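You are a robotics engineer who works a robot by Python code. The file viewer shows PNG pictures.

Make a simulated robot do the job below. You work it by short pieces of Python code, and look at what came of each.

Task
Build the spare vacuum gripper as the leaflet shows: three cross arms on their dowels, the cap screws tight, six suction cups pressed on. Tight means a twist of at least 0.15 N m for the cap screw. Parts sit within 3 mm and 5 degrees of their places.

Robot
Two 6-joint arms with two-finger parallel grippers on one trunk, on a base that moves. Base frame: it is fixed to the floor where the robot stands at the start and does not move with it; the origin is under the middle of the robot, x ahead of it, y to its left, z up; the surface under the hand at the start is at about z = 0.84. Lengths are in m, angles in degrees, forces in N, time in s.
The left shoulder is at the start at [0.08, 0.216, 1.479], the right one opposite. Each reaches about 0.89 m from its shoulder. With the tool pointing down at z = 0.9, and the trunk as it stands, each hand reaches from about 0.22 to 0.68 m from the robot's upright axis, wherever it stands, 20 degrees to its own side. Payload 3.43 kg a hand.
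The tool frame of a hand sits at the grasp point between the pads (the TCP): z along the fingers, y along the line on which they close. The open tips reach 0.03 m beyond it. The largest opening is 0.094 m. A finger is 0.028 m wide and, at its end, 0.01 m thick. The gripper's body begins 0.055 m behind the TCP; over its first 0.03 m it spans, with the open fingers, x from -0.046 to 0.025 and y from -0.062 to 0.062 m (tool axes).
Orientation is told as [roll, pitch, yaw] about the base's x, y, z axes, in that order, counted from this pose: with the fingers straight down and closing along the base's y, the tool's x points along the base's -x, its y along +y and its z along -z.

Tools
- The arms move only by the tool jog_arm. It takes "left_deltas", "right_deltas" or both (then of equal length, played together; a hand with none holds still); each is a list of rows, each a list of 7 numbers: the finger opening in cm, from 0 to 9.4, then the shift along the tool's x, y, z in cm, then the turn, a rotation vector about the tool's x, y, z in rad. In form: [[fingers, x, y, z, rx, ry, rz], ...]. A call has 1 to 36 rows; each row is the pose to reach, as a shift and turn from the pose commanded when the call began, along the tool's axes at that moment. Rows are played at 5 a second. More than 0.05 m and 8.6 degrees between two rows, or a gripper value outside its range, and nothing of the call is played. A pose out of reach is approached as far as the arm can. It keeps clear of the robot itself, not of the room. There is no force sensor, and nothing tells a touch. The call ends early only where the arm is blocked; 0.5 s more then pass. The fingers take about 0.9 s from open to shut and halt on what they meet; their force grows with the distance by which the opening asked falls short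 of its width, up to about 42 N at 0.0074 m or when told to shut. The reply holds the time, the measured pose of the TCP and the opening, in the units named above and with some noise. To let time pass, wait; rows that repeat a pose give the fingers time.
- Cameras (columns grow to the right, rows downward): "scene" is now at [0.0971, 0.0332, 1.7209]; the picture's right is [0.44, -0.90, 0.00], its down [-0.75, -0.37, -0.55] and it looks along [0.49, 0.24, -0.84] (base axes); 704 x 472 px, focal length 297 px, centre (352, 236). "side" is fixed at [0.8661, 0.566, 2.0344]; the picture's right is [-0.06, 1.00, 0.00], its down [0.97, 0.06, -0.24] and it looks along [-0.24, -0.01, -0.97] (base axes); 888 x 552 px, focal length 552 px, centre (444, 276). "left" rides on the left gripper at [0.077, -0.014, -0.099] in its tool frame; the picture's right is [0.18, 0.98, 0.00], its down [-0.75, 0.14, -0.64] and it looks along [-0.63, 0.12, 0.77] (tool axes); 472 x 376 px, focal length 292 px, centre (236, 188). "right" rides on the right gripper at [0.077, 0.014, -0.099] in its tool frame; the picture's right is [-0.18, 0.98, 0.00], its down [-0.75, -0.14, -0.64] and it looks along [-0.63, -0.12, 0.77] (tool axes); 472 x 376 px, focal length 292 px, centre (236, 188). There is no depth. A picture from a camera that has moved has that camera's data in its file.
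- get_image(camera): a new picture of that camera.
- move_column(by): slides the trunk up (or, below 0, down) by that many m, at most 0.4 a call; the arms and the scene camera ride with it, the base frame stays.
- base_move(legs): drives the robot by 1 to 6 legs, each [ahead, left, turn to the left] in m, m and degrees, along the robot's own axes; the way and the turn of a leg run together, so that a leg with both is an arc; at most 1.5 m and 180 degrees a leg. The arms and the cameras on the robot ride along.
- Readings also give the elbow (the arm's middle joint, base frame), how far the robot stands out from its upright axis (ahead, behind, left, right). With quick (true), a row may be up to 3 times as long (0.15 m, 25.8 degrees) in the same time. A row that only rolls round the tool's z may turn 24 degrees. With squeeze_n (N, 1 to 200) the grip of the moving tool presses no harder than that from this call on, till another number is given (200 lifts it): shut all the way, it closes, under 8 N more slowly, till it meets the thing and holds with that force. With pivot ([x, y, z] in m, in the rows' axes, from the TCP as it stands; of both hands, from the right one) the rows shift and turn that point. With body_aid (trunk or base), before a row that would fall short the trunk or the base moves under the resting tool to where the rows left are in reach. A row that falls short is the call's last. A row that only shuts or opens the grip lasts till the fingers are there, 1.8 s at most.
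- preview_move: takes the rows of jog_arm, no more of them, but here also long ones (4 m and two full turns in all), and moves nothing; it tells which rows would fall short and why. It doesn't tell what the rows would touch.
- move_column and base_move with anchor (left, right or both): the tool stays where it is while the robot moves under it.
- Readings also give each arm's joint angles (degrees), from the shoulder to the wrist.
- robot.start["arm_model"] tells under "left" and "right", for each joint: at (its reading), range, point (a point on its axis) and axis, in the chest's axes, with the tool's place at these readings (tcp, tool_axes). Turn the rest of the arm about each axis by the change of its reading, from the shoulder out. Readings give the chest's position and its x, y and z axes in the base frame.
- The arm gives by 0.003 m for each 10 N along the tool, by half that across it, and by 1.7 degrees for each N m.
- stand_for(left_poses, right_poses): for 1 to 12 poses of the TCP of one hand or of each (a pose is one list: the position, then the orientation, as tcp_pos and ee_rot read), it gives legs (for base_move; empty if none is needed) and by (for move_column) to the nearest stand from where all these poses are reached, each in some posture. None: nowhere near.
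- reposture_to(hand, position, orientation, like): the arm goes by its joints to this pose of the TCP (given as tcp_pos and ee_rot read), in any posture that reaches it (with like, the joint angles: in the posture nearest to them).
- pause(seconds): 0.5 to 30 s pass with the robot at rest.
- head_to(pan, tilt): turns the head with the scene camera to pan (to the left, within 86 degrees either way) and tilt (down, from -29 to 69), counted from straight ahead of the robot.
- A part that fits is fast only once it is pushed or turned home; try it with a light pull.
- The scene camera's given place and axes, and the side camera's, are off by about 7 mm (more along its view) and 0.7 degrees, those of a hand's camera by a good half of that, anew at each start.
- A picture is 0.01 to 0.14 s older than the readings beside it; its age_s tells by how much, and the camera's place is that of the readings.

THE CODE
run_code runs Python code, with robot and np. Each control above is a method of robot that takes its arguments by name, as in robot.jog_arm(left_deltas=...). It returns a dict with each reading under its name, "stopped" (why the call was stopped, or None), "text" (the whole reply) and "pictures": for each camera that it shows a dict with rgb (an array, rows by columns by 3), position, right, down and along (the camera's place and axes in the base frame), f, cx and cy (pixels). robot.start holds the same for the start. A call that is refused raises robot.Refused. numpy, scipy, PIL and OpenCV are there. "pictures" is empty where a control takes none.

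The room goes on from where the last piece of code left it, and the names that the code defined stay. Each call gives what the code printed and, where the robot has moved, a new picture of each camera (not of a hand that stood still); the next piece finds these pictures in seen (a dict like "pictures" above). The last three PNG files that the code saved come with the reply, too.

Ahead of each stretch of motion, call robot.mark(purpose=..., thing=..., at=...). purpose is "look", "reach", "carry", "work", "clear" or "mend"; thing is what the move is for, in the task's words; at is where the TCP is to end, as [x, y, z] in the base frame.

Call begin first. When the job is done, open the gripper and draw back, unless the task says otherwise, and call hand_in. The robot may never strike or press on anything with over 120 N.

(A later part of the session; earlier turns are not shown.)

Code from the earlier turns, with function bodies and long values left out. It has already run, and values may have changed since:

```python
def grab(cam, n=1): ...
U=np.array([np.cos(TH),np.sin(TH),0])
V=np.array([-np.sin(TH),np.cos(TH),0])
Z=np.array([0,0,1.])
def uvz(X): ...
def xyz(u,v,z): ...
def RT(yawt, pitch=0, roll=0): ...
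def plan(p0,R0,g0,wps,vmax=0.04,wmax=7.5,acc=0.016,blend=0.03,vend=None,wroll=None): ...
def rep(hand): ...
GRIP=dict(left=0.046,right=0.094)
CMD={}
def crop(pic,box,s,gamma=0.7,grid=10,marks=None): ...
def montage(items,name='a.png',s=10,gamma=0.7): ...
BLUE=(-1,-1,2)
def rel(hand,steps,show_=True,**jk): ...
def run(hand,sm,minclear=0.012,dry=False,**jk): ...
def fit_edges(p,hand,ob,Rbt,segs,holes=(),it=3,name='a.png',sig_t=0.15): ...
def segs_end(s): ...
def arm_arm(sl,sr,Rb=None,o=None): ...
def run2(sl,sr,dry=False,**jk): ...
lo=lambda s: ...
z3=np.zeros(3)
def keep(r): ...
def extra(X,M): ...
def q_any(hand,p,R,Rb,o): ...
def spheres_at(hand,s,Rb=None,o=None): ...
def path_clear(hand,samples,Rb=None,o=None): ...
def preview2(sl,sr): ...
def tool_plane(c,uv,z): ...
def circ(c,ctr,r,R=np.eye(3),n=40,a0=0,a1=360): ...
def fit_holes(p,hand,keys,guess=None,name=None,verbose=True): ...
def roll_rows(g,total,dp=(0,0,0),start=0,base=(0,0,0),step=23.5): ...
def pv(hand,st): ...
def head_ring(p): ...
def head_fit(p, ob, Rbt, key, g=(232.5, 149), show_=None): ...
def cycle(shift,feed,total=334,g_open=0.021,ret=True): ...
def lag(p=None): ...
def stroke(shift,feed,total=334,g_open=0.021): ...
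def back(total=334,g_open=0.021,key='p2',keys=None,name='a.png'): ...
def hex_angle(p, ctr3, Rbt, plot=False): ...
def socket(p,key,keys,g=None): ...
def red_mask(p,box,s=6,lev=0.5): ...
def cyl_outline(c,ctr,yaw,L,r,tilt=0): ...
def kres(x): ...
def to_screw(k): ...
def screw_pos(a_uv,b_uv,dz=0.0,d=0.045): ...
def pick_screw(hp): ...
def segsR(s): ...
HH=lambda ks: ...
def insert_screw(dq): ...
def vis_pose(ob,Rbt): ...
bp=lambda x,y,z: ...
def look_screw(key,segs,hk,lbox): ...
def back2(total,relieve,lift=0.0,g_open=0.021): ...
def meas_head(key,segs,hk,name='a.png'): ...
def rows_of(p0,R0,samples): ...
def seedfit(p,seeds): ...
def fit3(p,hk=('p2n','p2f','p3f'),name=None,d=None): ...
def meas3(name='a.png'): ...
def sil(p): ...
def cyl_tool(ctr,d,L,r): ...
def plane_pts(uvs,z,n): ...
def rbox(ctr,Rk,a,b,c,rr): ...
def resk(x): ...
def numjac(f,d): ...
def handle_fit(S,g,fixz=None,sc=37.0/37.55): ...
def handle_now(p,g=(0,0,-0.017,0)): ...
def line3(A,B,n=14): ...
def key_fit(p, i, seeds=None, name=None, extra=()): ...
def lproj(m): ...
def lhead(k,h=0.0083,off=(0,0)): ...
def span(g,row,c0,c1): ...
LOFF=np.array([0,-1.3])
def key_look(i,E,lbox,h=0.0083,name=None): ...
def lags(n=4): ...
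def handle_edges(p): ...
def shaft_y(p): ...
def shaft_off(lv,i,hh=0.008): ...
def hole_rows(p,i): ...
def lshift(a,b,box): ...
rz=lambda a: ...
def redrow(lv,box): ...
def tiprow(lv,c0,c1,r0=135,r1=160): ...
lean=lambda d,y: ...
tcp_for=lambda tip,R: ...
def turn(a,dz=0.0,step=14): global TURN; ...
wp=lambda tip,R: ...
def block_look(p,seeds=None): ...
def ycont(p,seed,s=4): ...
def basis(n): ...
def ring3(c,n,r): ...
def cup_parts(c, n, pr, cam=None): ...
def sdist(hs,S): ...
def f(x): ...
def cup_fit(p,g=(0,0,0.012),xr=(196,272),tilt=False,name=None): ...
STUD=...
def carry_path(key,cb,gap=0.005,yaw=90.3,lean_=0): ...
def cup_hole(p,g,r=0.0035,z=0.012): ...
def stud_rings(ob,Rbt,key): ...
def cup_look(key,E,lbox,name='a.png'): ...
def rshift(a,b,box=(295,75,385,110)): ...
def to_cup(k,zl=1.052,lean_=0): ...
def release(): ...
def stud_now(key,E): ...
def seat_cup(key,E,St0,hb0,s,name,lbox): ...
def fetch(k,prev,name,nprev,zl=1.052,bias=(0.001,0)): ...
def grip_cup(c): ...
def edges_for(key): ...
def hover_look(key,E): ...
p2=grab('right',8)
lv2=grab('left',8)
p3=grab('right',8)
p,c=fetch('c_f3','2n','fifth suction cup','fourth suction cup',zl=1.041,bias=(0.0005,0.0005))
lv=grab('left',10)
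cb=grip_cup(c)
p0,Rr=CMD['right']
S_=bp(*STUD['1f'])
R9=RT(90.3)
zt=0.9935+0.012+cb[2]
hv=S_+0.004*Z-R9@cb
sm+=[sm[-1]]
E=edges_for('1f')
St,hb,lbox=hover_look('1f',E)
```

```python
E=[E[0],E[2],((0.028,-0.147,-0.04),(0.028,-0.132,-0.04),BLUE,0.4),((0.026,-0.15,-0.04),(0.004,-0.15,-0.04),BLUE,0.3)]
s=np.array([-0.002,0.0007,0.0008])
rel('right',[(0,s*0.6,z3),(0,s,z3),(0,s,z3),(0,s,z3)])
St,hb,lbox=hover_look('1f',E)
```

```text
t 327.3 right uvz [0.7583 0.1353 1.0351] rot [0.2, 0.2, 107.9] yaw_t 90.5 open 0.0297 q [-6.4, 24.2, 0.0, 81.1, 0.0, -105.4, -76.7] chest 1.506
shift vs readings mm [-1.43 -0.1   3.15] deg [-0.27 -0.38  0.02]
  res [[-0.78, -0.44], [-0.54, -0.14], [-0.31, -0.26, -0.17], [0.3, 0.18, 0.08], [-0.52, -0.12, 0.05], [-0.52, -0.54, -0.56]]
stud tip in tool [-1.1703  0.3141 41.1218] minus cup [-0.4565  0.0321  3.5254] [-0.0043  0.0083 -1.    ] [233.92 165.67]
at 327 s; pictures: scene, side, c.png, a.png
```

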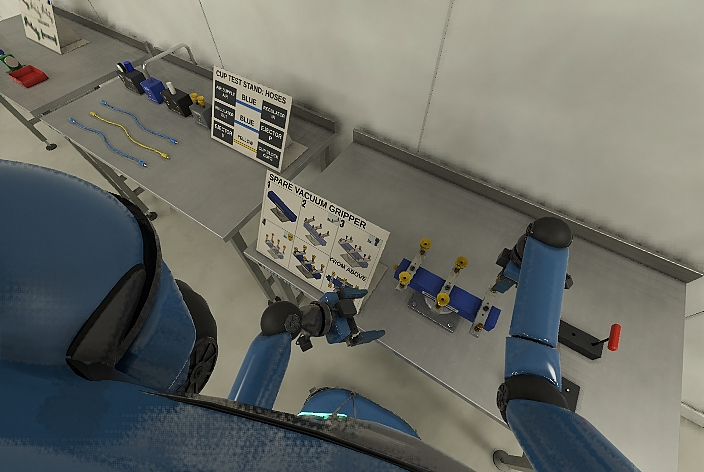

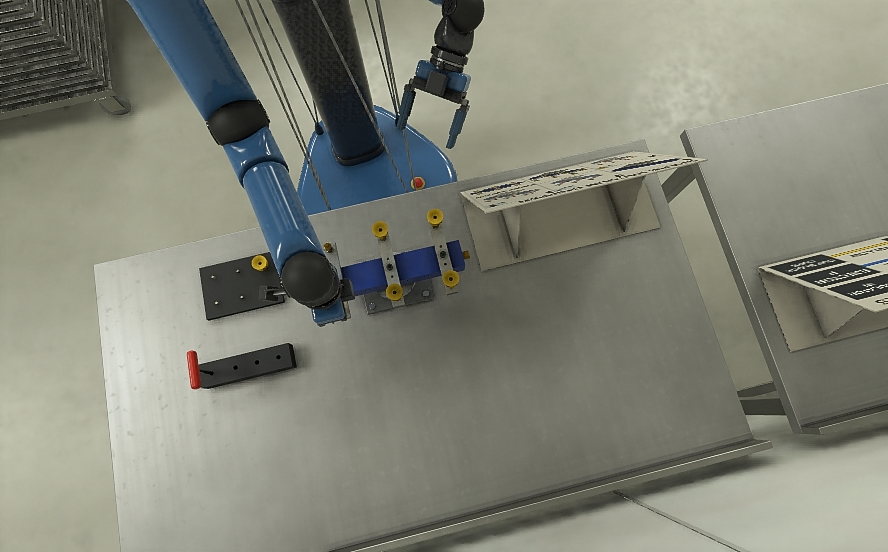

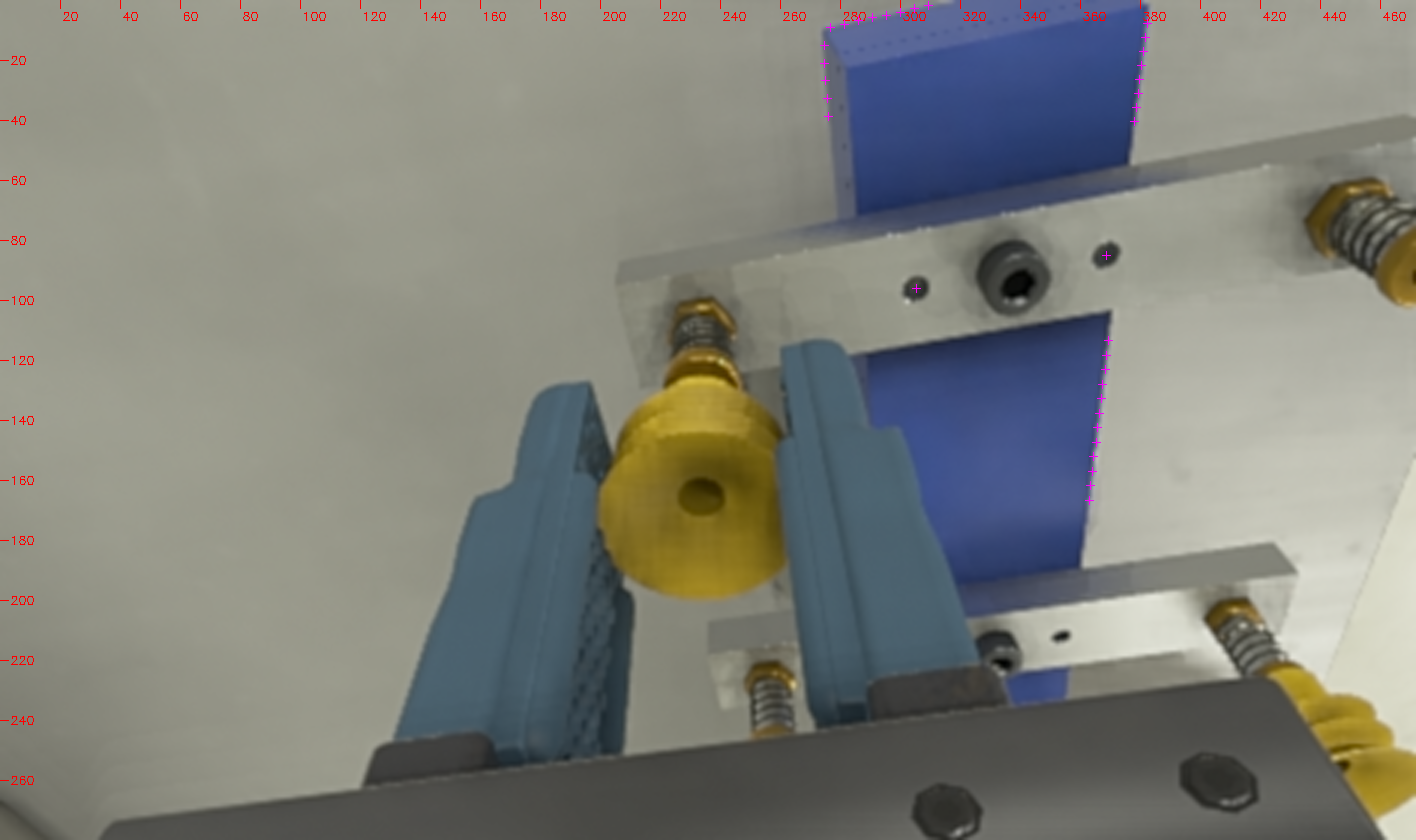

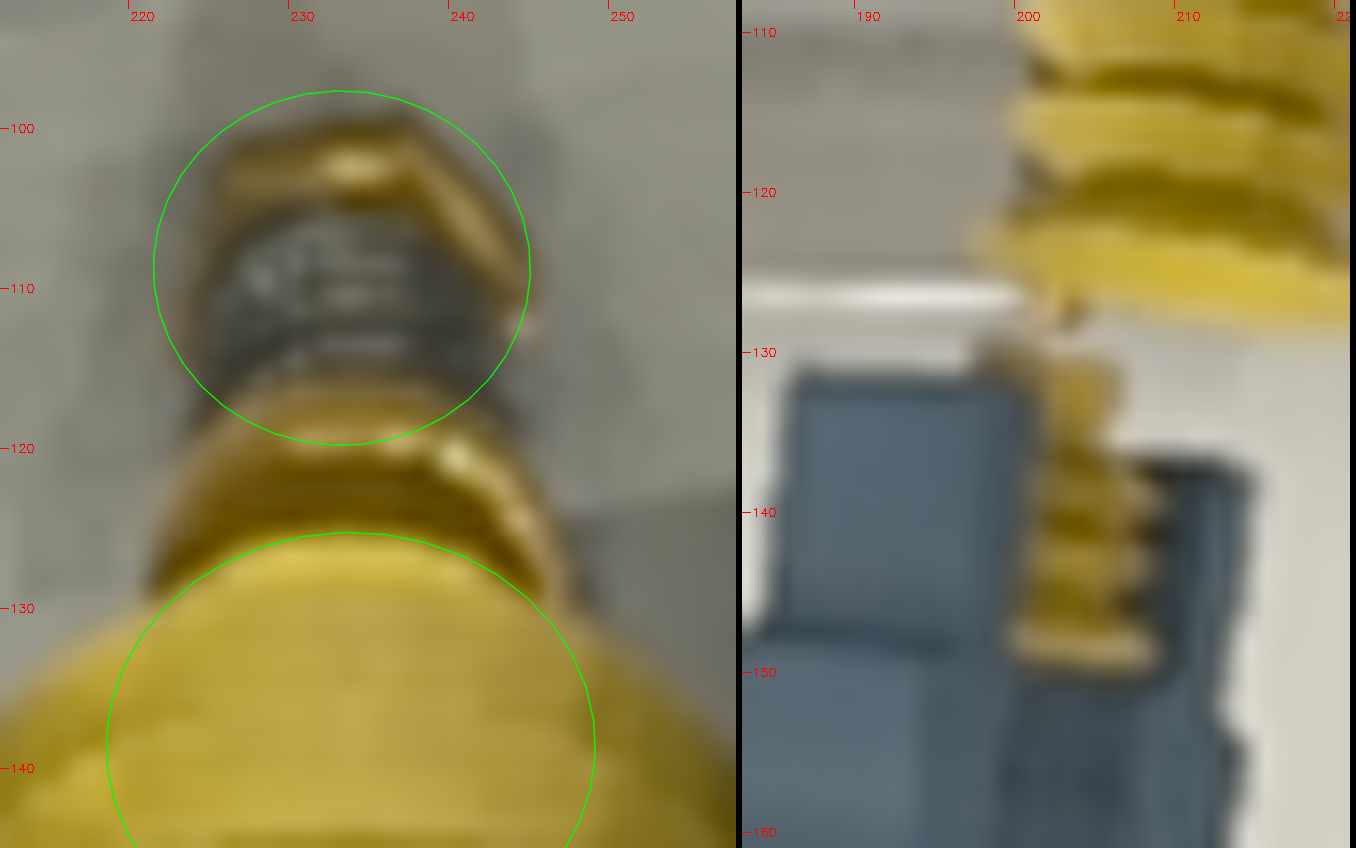

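```python
St[2]-=0.0004
ok=seat_cup('1f',E,St,hb,(-0.0004,0.0),'fifth suction cup',lbox);print(ok)
```

```text
stud tip in tool [-0.09 -0.1  36.17] cup hole px [233.92 165.75]
dip: commanded 6.1 went 4.6
NOT FREE
False
at 329 s; pictures: scene, right, side, a.png
```

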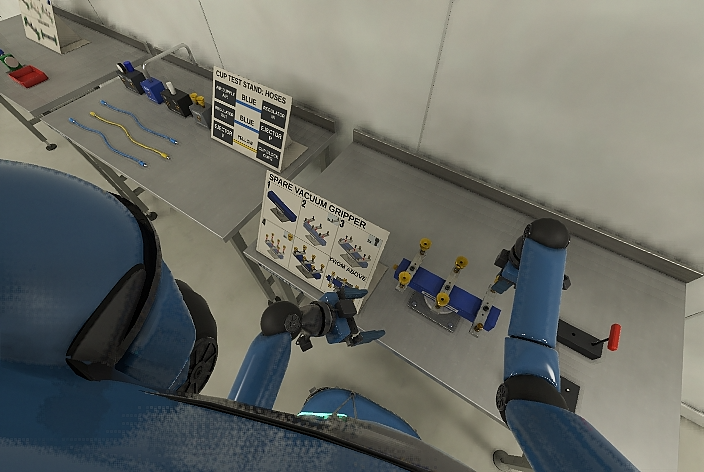

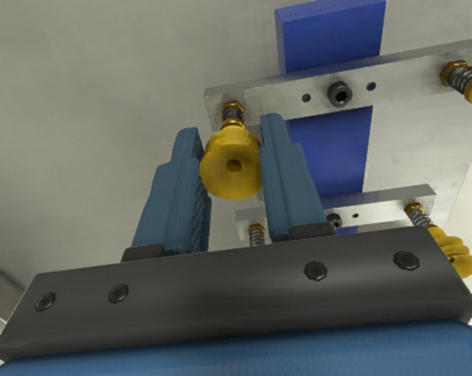

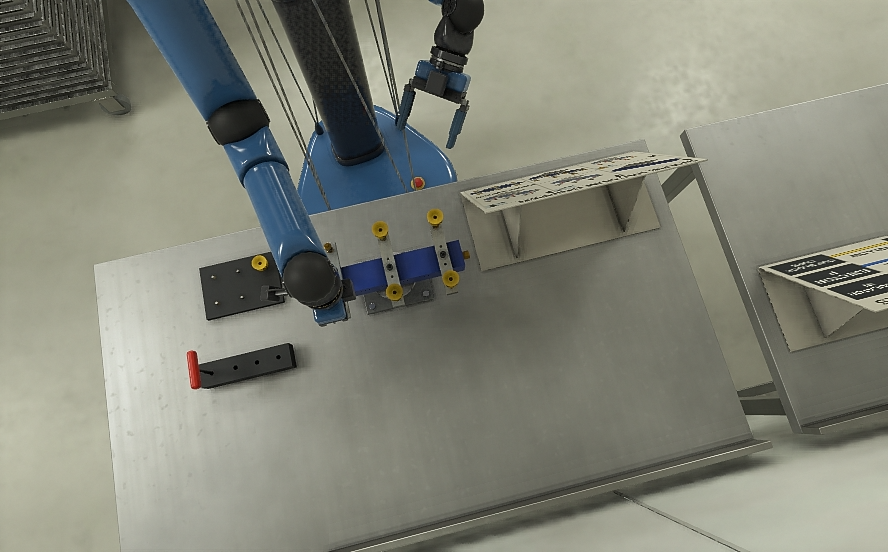

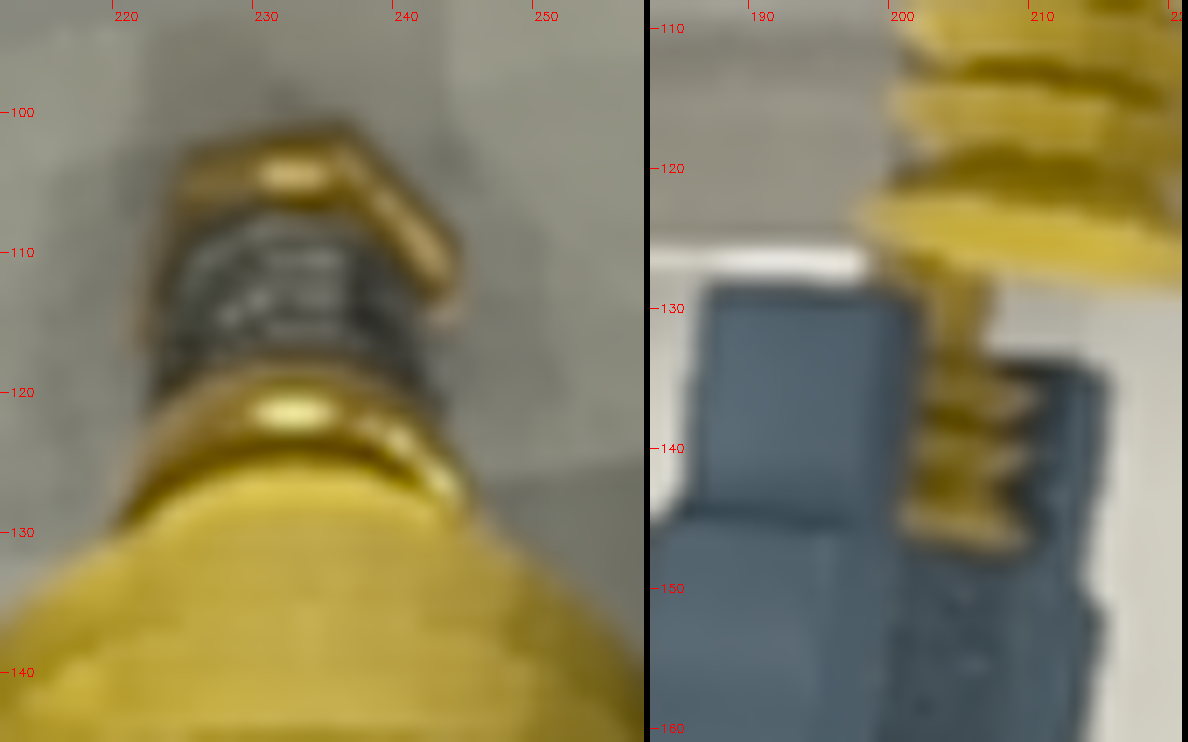

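```python
lvA=grab('left',8)
s=np.array([0.0003,-0.0002,0])
rel('right',[(0,s+[0,0,z],z3) for z in (0.001,0.0022,0.003,0.003)])
p1,St1,hb1=stud_now('1f',E);lv=grab('left',8);print(lshift(lvA,lv,(180,130,198,152)),lshift(lvA,lv,(235,85,265,105)))
montage([(p1,(212,92,258,145)),(lv,lbox)],'a.png',s=14)
```

```text
t 329.4 right uvz [0.7583 0.1363 1.0257] rot [0.1, 0.2, 107.9] yaw_t 90.5 open 0.0297 q [-6.6, 24.0, 0.0, 79.9, -0.2, -103.9, -76.5] chest 1.5062
stud tip in tool [ 0.15 -0.05 32.06] cup hole px [233.92 165.67]
(np.float64(0.3333333333333339), np.float64(-2.333333333333334), 0.9962751865386963) (np.float64(0.0), np.float64(0.0), 0.9989941120147705)
at 329 s; pictures: scene, right, side, a.png
```

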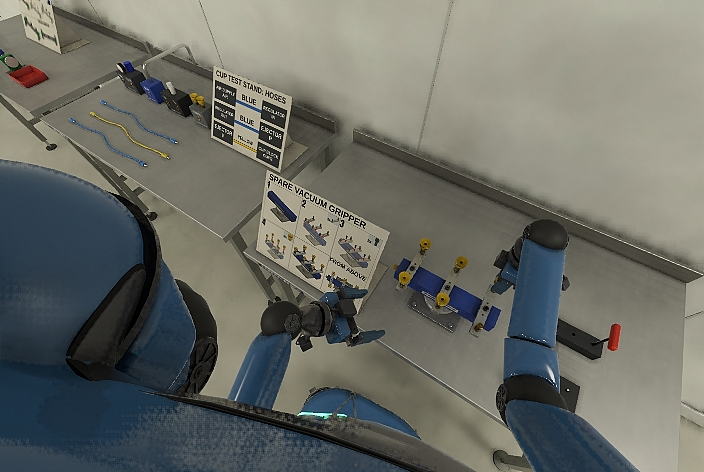

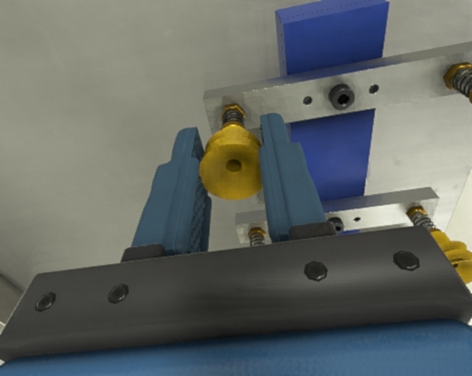

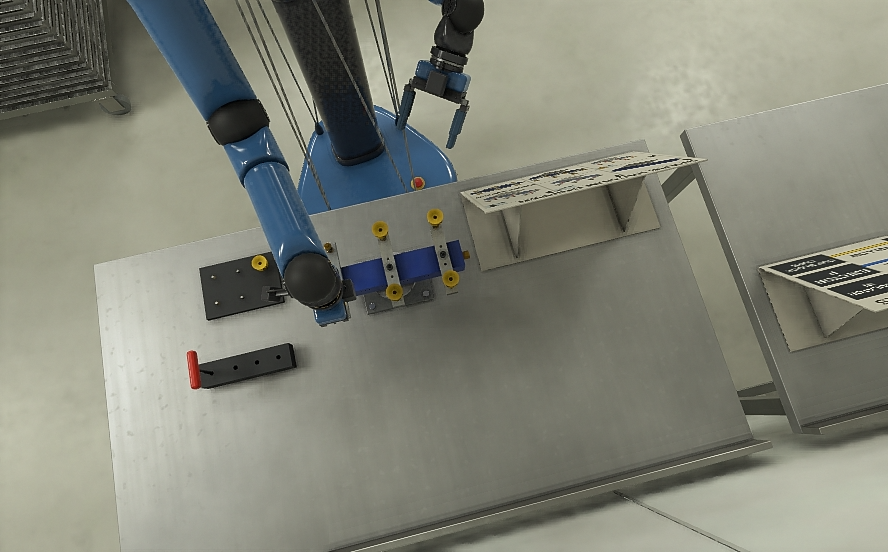

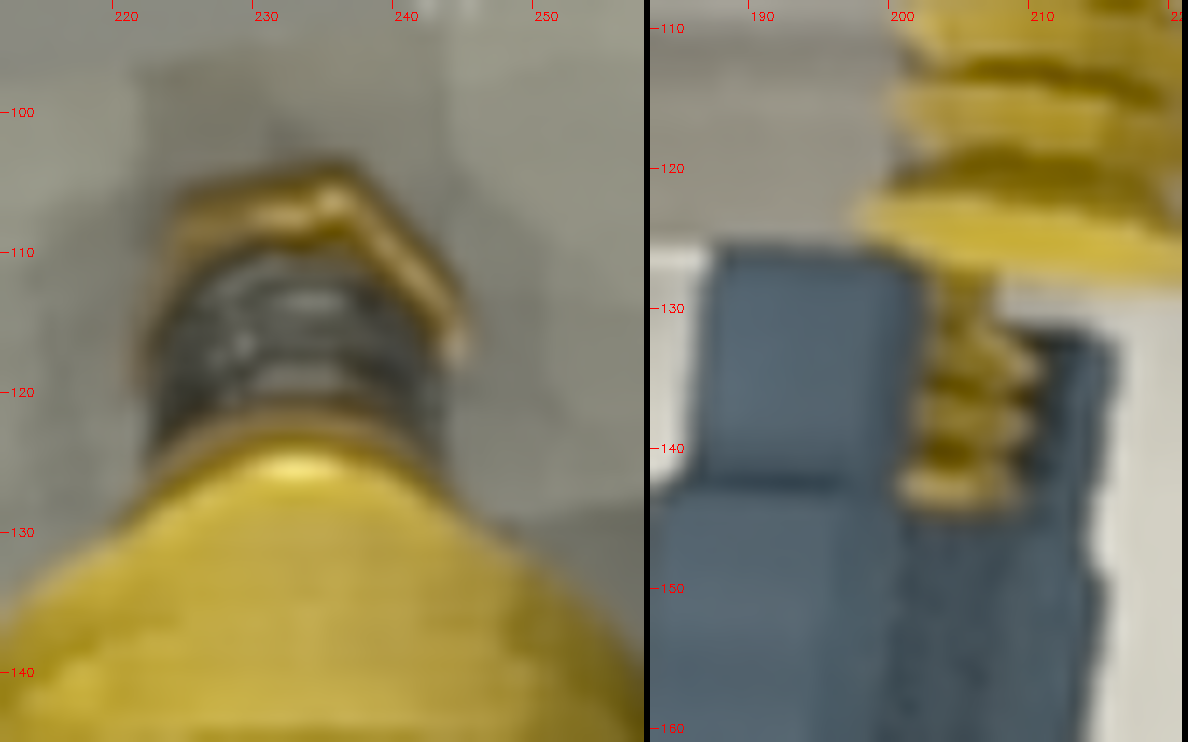

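```python
robot.mark(purpose='work',thing='fifth suction cup',at=list(bp(*STUD['1f'])+0.029*Z))
def press_pull(key,E,St1,lbox,s=(0,0),rest=None):
    rest=St1[2]-(cb[2]-0.007) if rest is None else rest;P=rest+0.0075;s=np.array([s[0],s[1],0])
    rel('right',[(0,s+np.array([0,0,P*f]),z3) for f in (0.2,0.5,0.8,1,1)],show_=False)
    p2,St2,hb2=stud_now(key,E);tr=St1[2]-St2[2];print('press: commanded %.1f went %.1f, depth %.1f'%(P*1e3,tr*1e3,(cb[2]-St2[2])*1e3))
    B=P-tr+0.002
    rel('right',[(0,np.array([0,0,-B*f]),z3) for f in (0.4,0.8,1,1)])
    p3,St3,hb3=stud_now(key,E);lv=grab('left',8);print('pull: hand rose %.1f mm'%((St3[2]-St2[2])*1e3),'nut shift px',rshift(p2,p3,(220,102,250,118)),'cmd',uvz(CMD['right'][0]))
    montage([(p2,(212,92,258,145)),(p3,(212,92,258,145)),(lv,lbox)],'a.png',s=11)
press_pull('1f',E,St1,lbox,s=(0.0003,0))
```

```text
stud tip in tool [-0.52  0.15 30.42] cup hole px [233.92 165.67]
press: commanded 9.0 went 1.6, depth 7.2
t 331.4 right uvz [0.7586 0.1363 1.024 ] rot [0.0, 0.0, 107.9] yaw_t 90.5 open 0.0297 q [-6.5, 23.8, 0.0, 79.8, -0.1, -103.7, -76.5] chest 1.5058
stud tip in tool [-0.45  0.2  30.3 ] cup hole px [233.92 165.67]
pull: hand rose -0.1 mm nut shift px (np.float64(-0.125), np.float64(0.25), 0.94) cmd [0.7585 0.1366 1.0256]
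at 331 s; pictures: scene, side, a.png
```

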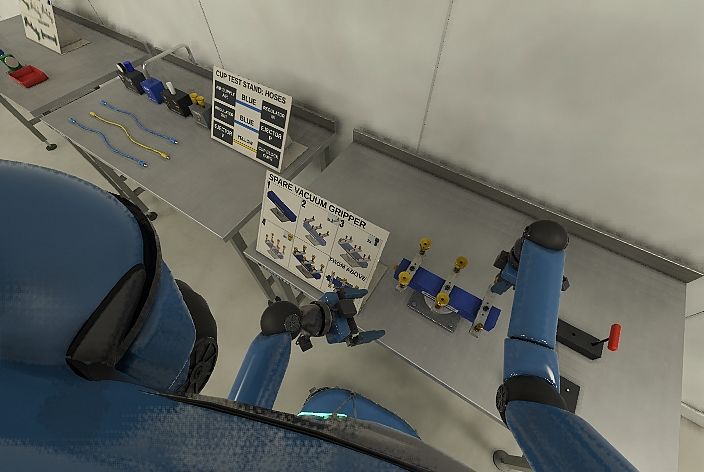

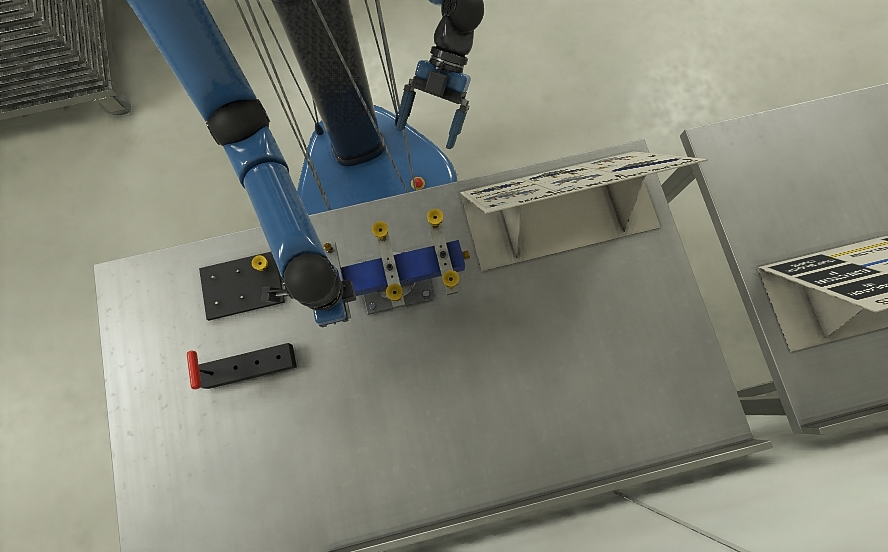

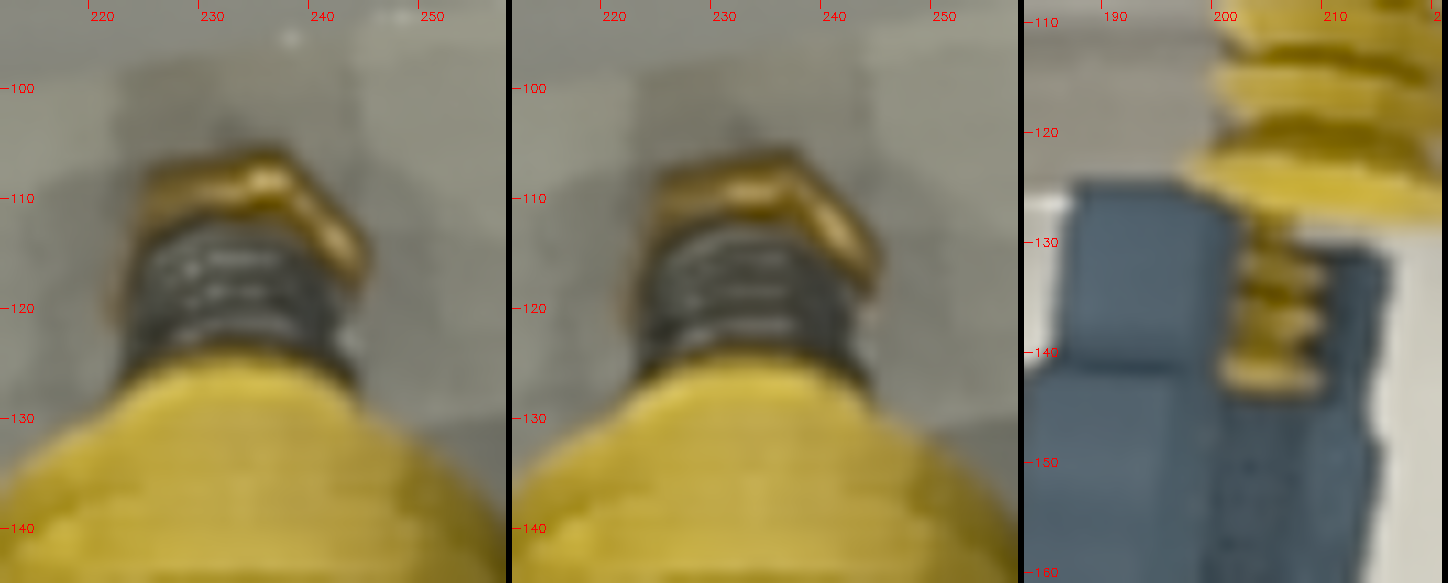

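```python
p,c=fetch('c_n3','1f','sixth suction cup','fifth suction cup',zl=1.05,bias=(0.0015,0.0008))
if np.abs(c[:2]).max()<0.004 and abs(c[2]-0.0127)<0.003:
    cb=grip_cup(c)
    p0,Rr=CMD['right'];S_=bp(*STUD['1n']);R9=RT(90.3);zt=0.9935+0.009+cb[2];hv=S_+0.0038*Z-R9@cb+0.0012*U
    sm=plan(p0,Rr,0,[(np.r_[p0[:2],0.935],Rr,0),(xyz(0.648,0.085,1.032),lean(1,90.3),0),(xyz(0.636,0.118,zt),lean(1.2,90.3),0),(np.r_[hv[:2],zt-0.001]-0.002*V,lean(0.4,90.3),0),(hv,R9,0)],blend=0.01,vmax=0.04,wmax=8,acc=0.010,vend=0.002);sm+=[sm[-1]]
    print([(np.round(uvz(a[0]+a[1]@cb),3).tolist()) for a in sm]);run('right',sm,dry=True)
```

```text
meas-cmd mm [ 0.7 -0.6 -0.6] deg [-0.1  -0.03 -0.1 ]
[[0.759, 0.135, 1.034], [0.759, 0.125, 1.049], [0.754, 0.092, 1.048], [0.726, 0.061, 1.037], [0.694, 0.038, 1.018], [0.662, 0.018, 0.997], [0.63, -0.003, 0.976], [0.602, -0.022, 0.956], [0.597, -0.03, 0.928], [0.597, -0.03, 0.906], [0.597, -0.03, 0.892], [0.597, -0.03, 0.889], [0.597, -0.03, 0.889]]
{'n': 13, 'clear': 0.251, 'row': 0, 'sph': 36, 'elbow': (82, 104), 'q6min': -109.5, 'q7': (-99, -76)}
t 335.5 right uvz [ 0.5975 -0.029   0.888 ] rot [0.0, 0.2, 107.7] yaw_t 90.3 open 0.0417 q [15.4, -4.4, 0.0, 92.3, -0.1, -87.9, -98.3] chest 1.5068
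cup hole [ 1.47  1.21 13.19] tilt deg [0. 0.] rms 0.18 hole miss [-0.14 -0.82]
t 336.4 right uvz [ 0.5971 -0.0294  0.8869] rot [0.0, 0.2, 107.7] yaw_t 90.3 open 0.0296 q [15.7, -4.4, 0.0, 92.3, -0.1, -87.9, -98.5] chest 1.5068
cup hole [ 0.33  0.47 12.71] tilt deg [1.1 0.2] rms 0.19 hole miss [ 0.01 -1.09]
hole px [234.17 165.58] in tool [-0.3592  0.3472 12.7664]
meas-cmd mm [-0.2  2.1 -0.2] deg [-0.06  0.01 -0.01]
[[0.596, -0.03, 0.857], [0.596, -0.03, 0.873], [0.597, -0.028, 0.897], [0.607, -0.005, 0.919], [0.619, 0.021, 0.941], [0.631, 0.048, 0.963], [0.642, 0.073, 0.984], [0.645, 0.094, 0.997], [0.638, 0.114, 1.001], [0.634, 0.127, 1.001], [0.632, 0.134, 0.999], [0.632, 0.135, 0.997], [0.632, 0.135, 0.997]]
{'n': 13, 'clear': 0.247, 'row': 11, 'sph': 32, 'elbow': (94, 109), 'q6min': -113.7, 'q7': (-99, -72)}
every row is in reach
at 336 s; pictures: scene, right, side, a.png
```

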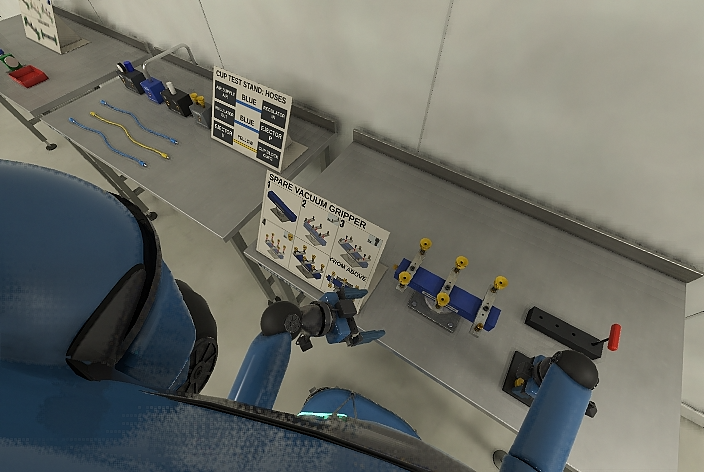

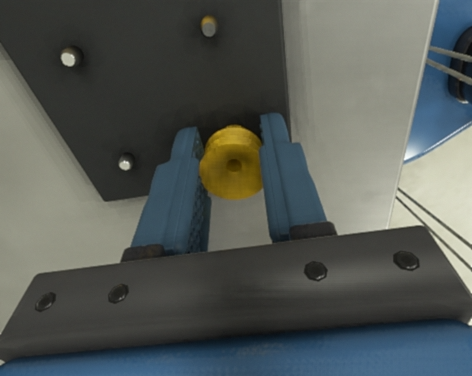

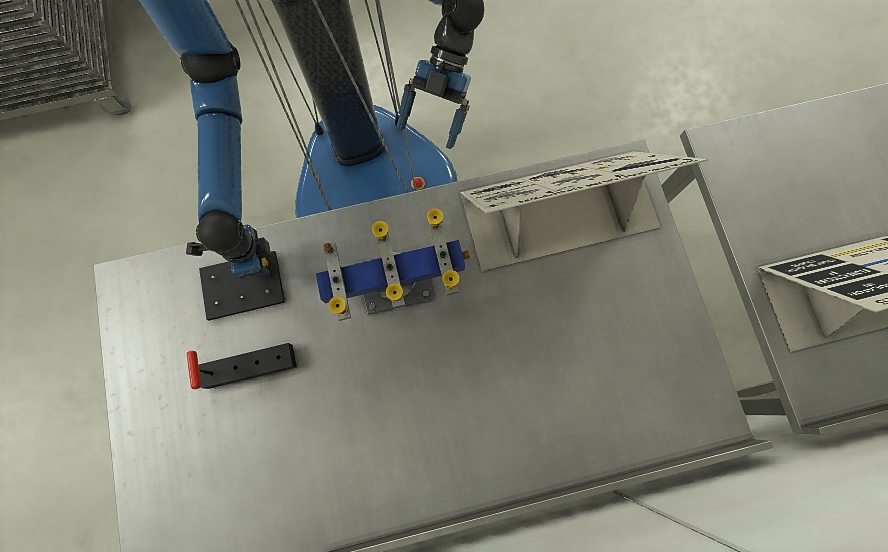

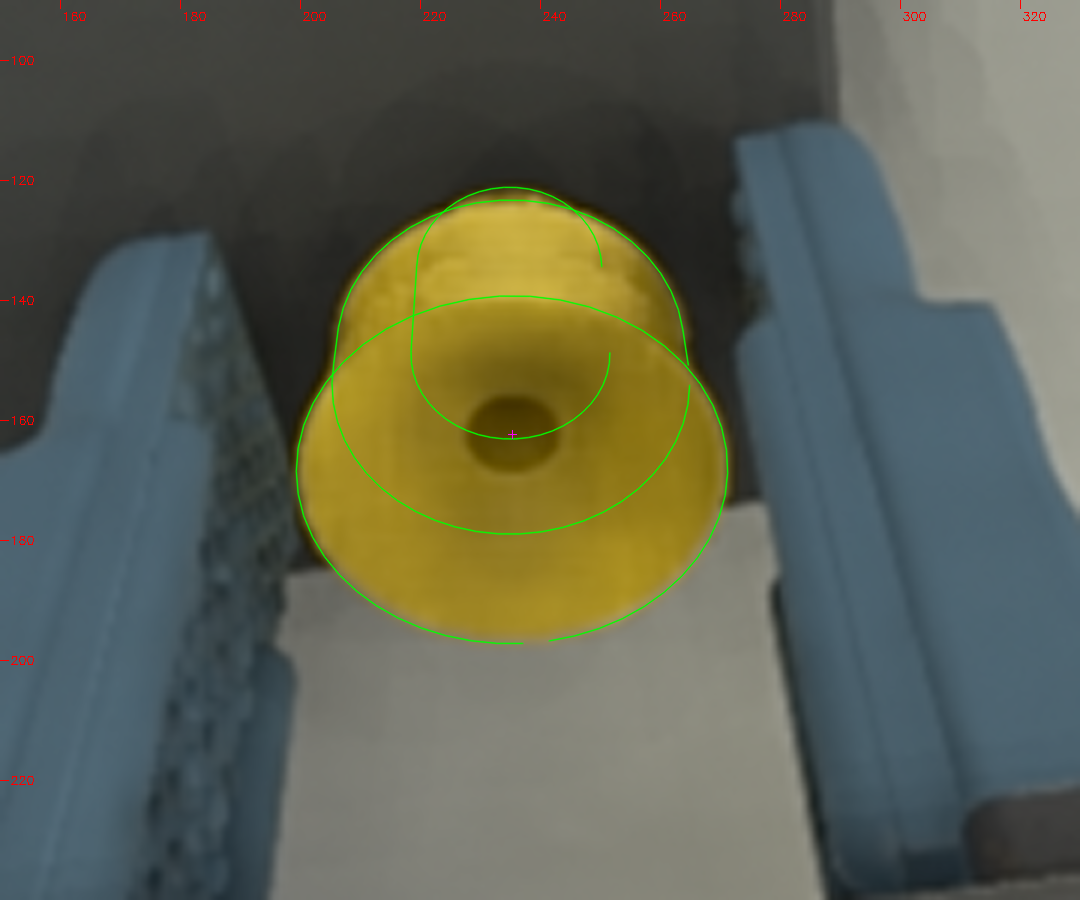

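```python
import inspect
robot.mark(purpose='carry',thing='sixth suction cup',at=list(bp(*STUD['1n'])+0.029*Z)); r=run('right',sm)
E0=edges_for('1n')
E=[E0[0],E0[2],((-0.028,-0.147,-0.04),(-0.028,-0.132,-0.04),BLUE,0.4),((-0.026,-0.15,-0.04),(-0.004,-0.15,-0.04),BLUE,0.3)]
St,hb,lbox=hover_look('1n',E)
```

```text
{'n': 13, 'clear': 0.247, 'row': 11, 'sph': 32, 'elbow': (94, 109), 'q6min': -113.7, 'q7': (-99, -72)}
t 339.1 right uvz [0.6311 0.1342 1.0343] rot [0.2, 0.0, 107.6] yaw_t 90.2 open 0.0295 q [-10.8, 5.1, 0.0, 108.0, 0.1, -113.2, -71.8] chest 1.5068
shift vs readings mm [-0.51 -0.37 -0.32] deg [-0.13 -0.06 -0.1 ]
  res [[0.1, -0.17], [-0.26, -0.06], [0.04, 0.05, 0.0], [-0.12, 0.07, 0.45], [0.41, 0.36, 0.33], [0.31, 0.31, 0.34]]
stud tip in tool [-0.3569  1.5807 40.0055] minus cup [0.0023 1.2335 2.8391] [-0.0045  0.0039 -1.    ] [234.09 165.58]
at 339 s; pictures: scene, right, side, c.png, a.png
```

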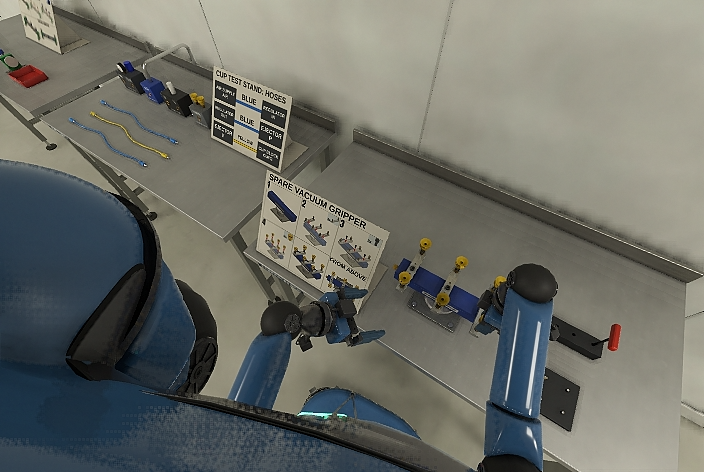

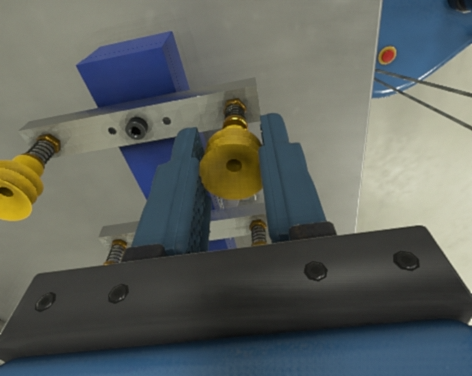

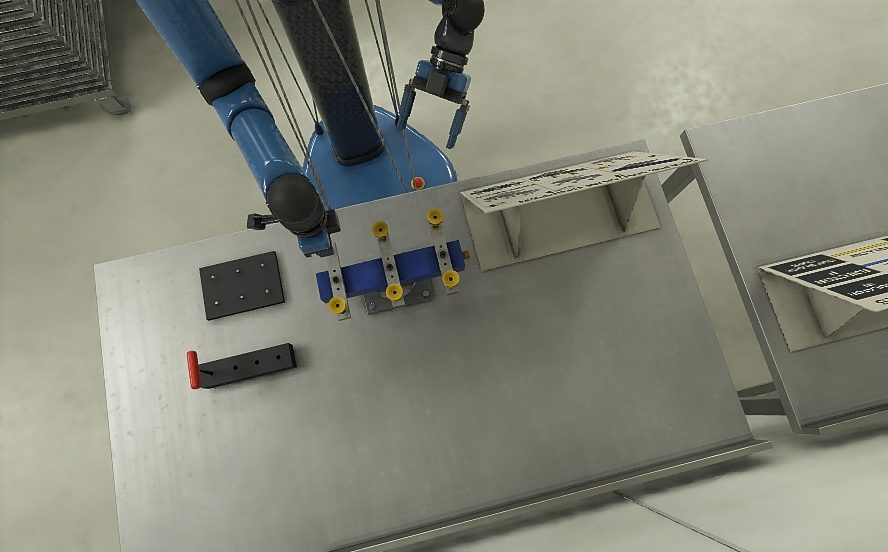

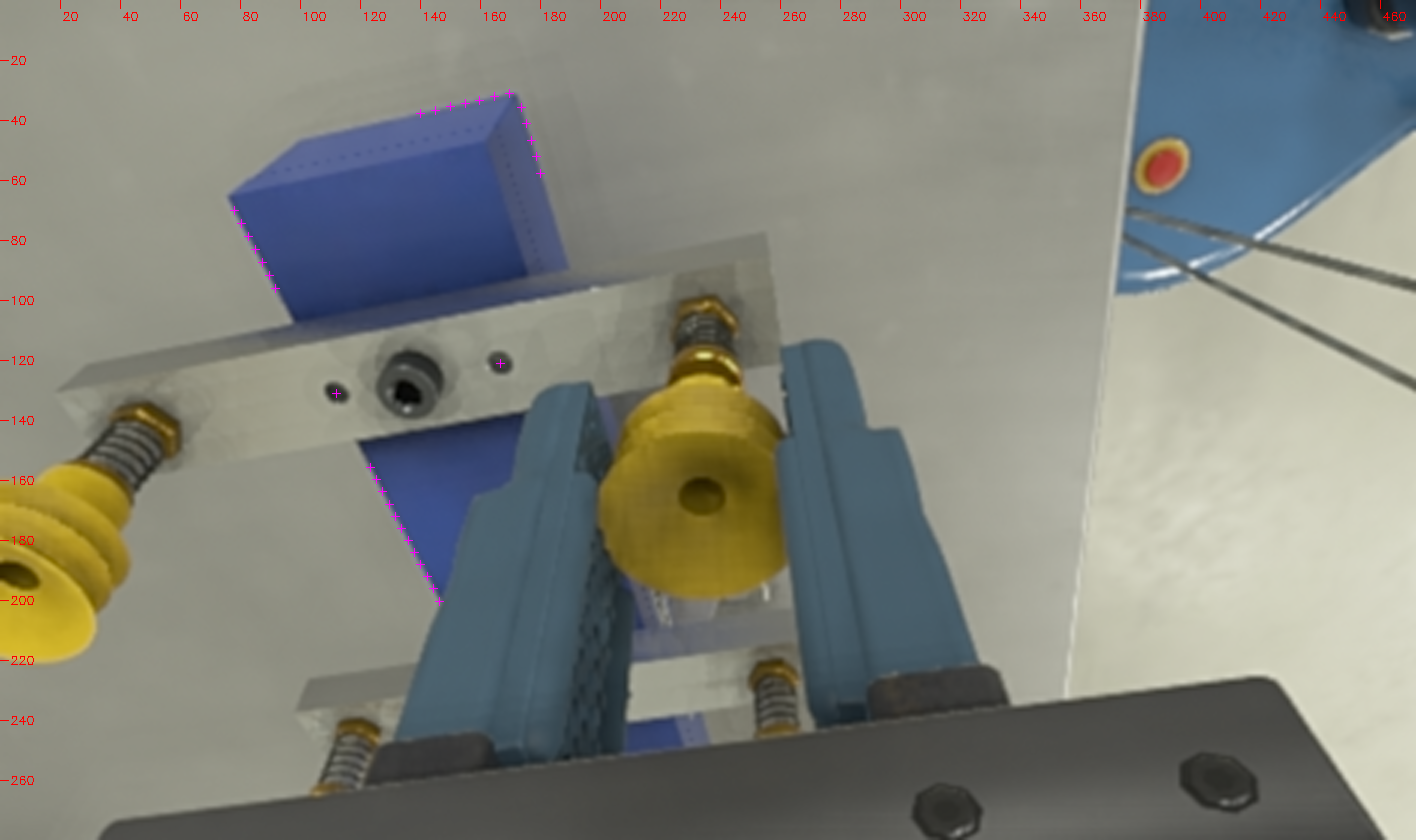

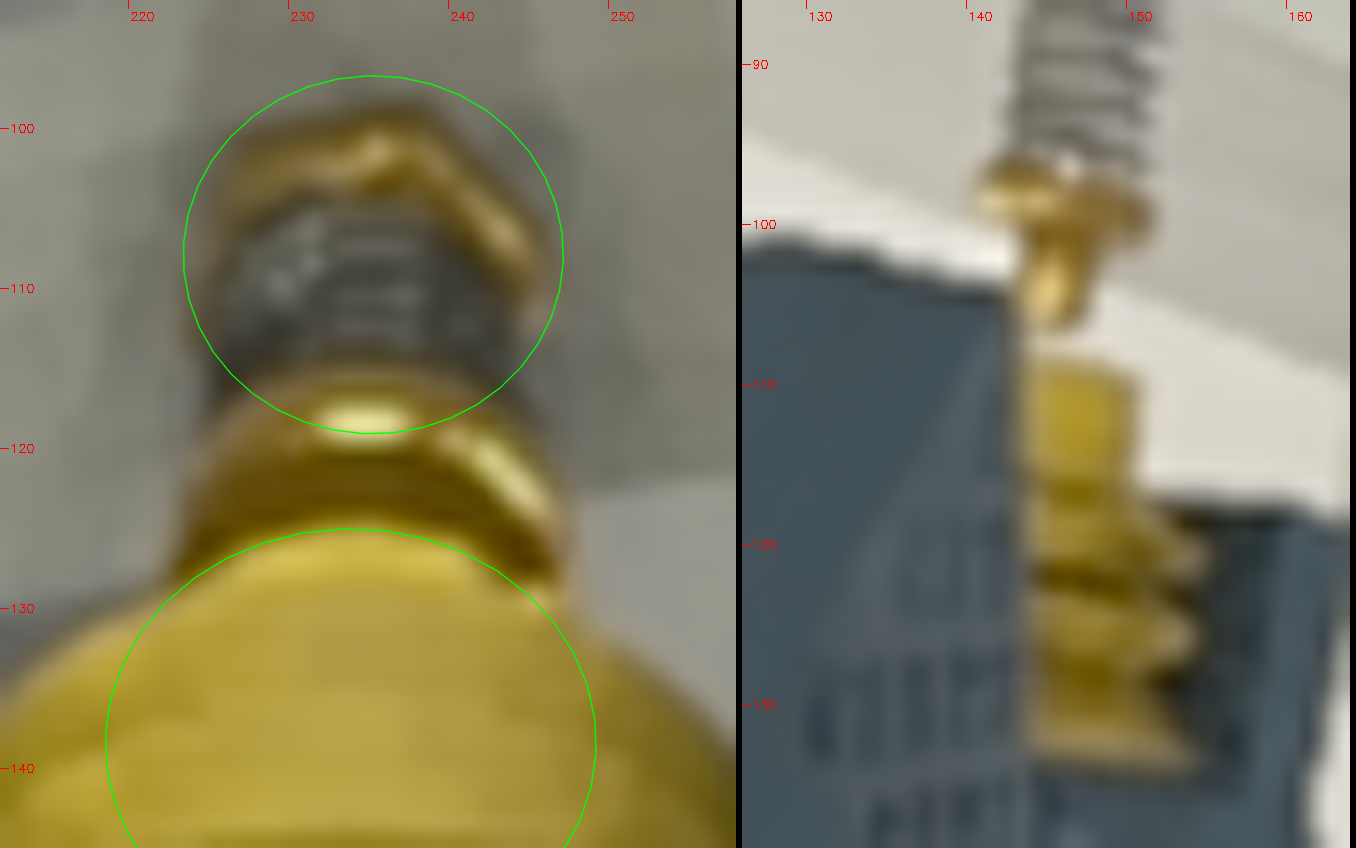

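```python
ok=seat_cup('1n',E,St,hb,(0.0,0.0006),'sixth suction cup',lbox);print(ok)
```

```text
stud tip in tool [-0.63  1.38 36.02] cup hole px [234.17 165.58]
dip: commanded 5.8 went 4.0
NOT FREE
False
at 340 s; pictures: scene, right, side, a.png
```

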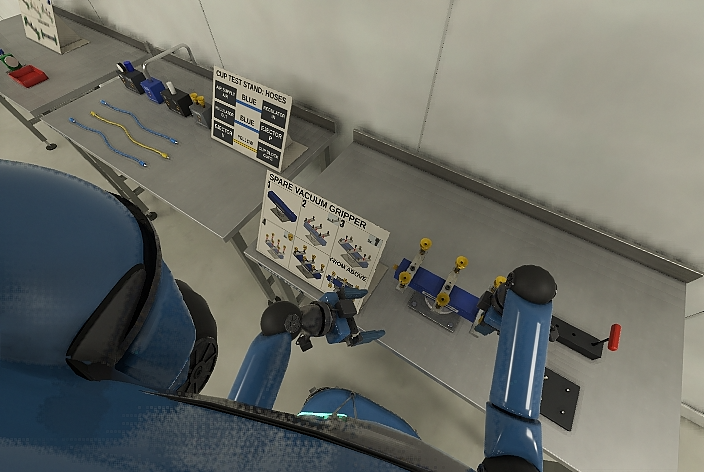

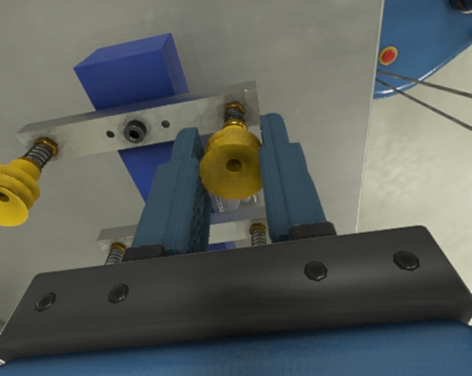

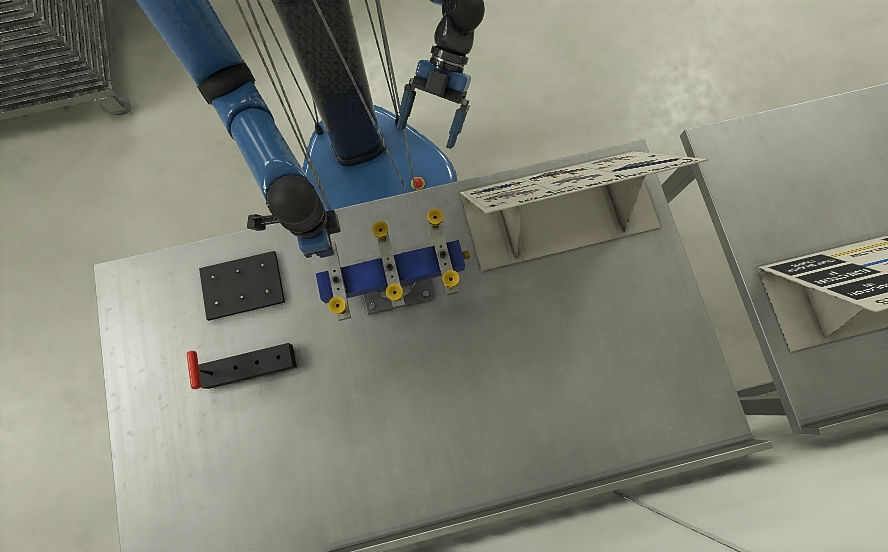

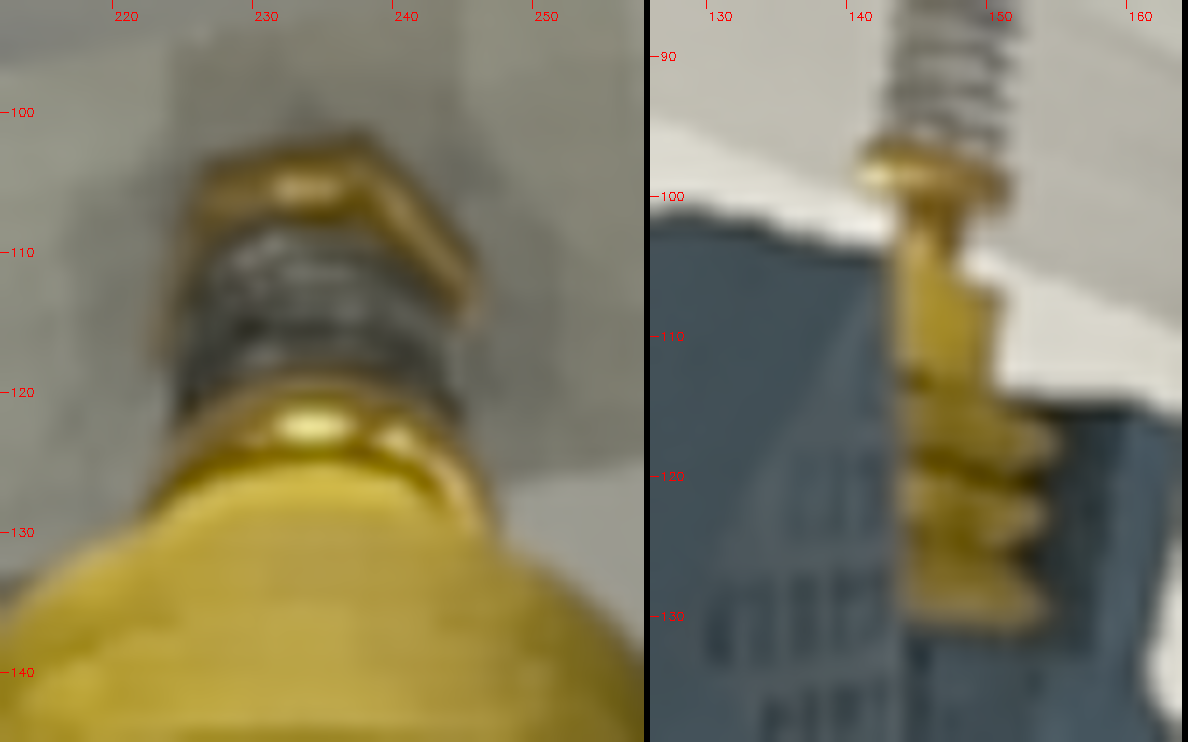

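```python
print('cmd',uvz(CMD['right'][0]))
for i in range(3):
    p1,St1,hb1=stud_now('1n',E)
g=robot.get_image(camera='right');print(g['text'][:900])
```

```text
cmd [0.6313 0.1343 1.0287]
stud tip in tool [-0.63  1.38 36.02] cup hole px [234.17 165.58]
stud tip in tool [-0.63  1.37 36.02] cup hole px [234.17 165.58]
stud tip in tool [-0.64  1.38 36.02] cup hole px [234.17 165.58]
taken
at 340 s; pictures: none, as the robot has not moved
```

```python
a=lproj(STUD['1n'])+LOFF;b=lproj(STUD['1n']+np.array([0,0,0.01]))+LOFF;print(a,b,(b-a)/10)
rep('right')
lv1=grab('left',16)
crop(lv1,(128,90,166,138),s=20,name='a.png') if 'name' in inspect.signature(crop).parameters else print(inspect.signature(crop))
```

```text
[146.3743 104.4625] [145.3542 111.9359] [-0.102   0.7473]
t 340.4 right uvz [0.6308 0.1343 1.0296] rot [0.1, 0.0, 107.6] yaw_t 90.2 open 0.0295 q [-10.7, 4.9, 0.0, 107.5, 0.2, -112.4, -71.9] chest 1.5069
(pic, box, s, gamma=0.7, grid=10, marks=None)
at 340 s; pictures: none, as the robot has not moved
```

```python
robot.mark(purpose='work',thing='sixth suction cup',at=list(bp(*STUD['1n'])+0.029*Z))
rest=0.0053;P=rest+0.0075-0.0009
s=np.array([-0.0002,0.0007,0])
rel('right',[(0,s+np.array([0,0,P*f]),z3) for f in (0.15,0.45,0.8,1,1)])
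print('cmd',uvz(CMD['right'][0]))
p2,St2,hb2=stud_now('1n',E);lv2=grab('left',12)
montage([(p2,(212,92,258,145)),(lv2,lbox)],'a.png',s=14)
```

```text
t 341.5 right uvz [0.63   0.1351 1.024 ] rot [-0.7, 0.1, 107.6] yaw_t 90.2 open 0.0295 q [-11.1, 4.3, 0.0, 106.9, -0.2, -110.5, -71.7] chest 1.5068
cmd [0.6306 0.1345 1.0168]
stud tip in tool [-0.01  1.26 29.23] cup hole px [234.08 165.58]
at 342 s; pictures: scene, right, side, a.png
```

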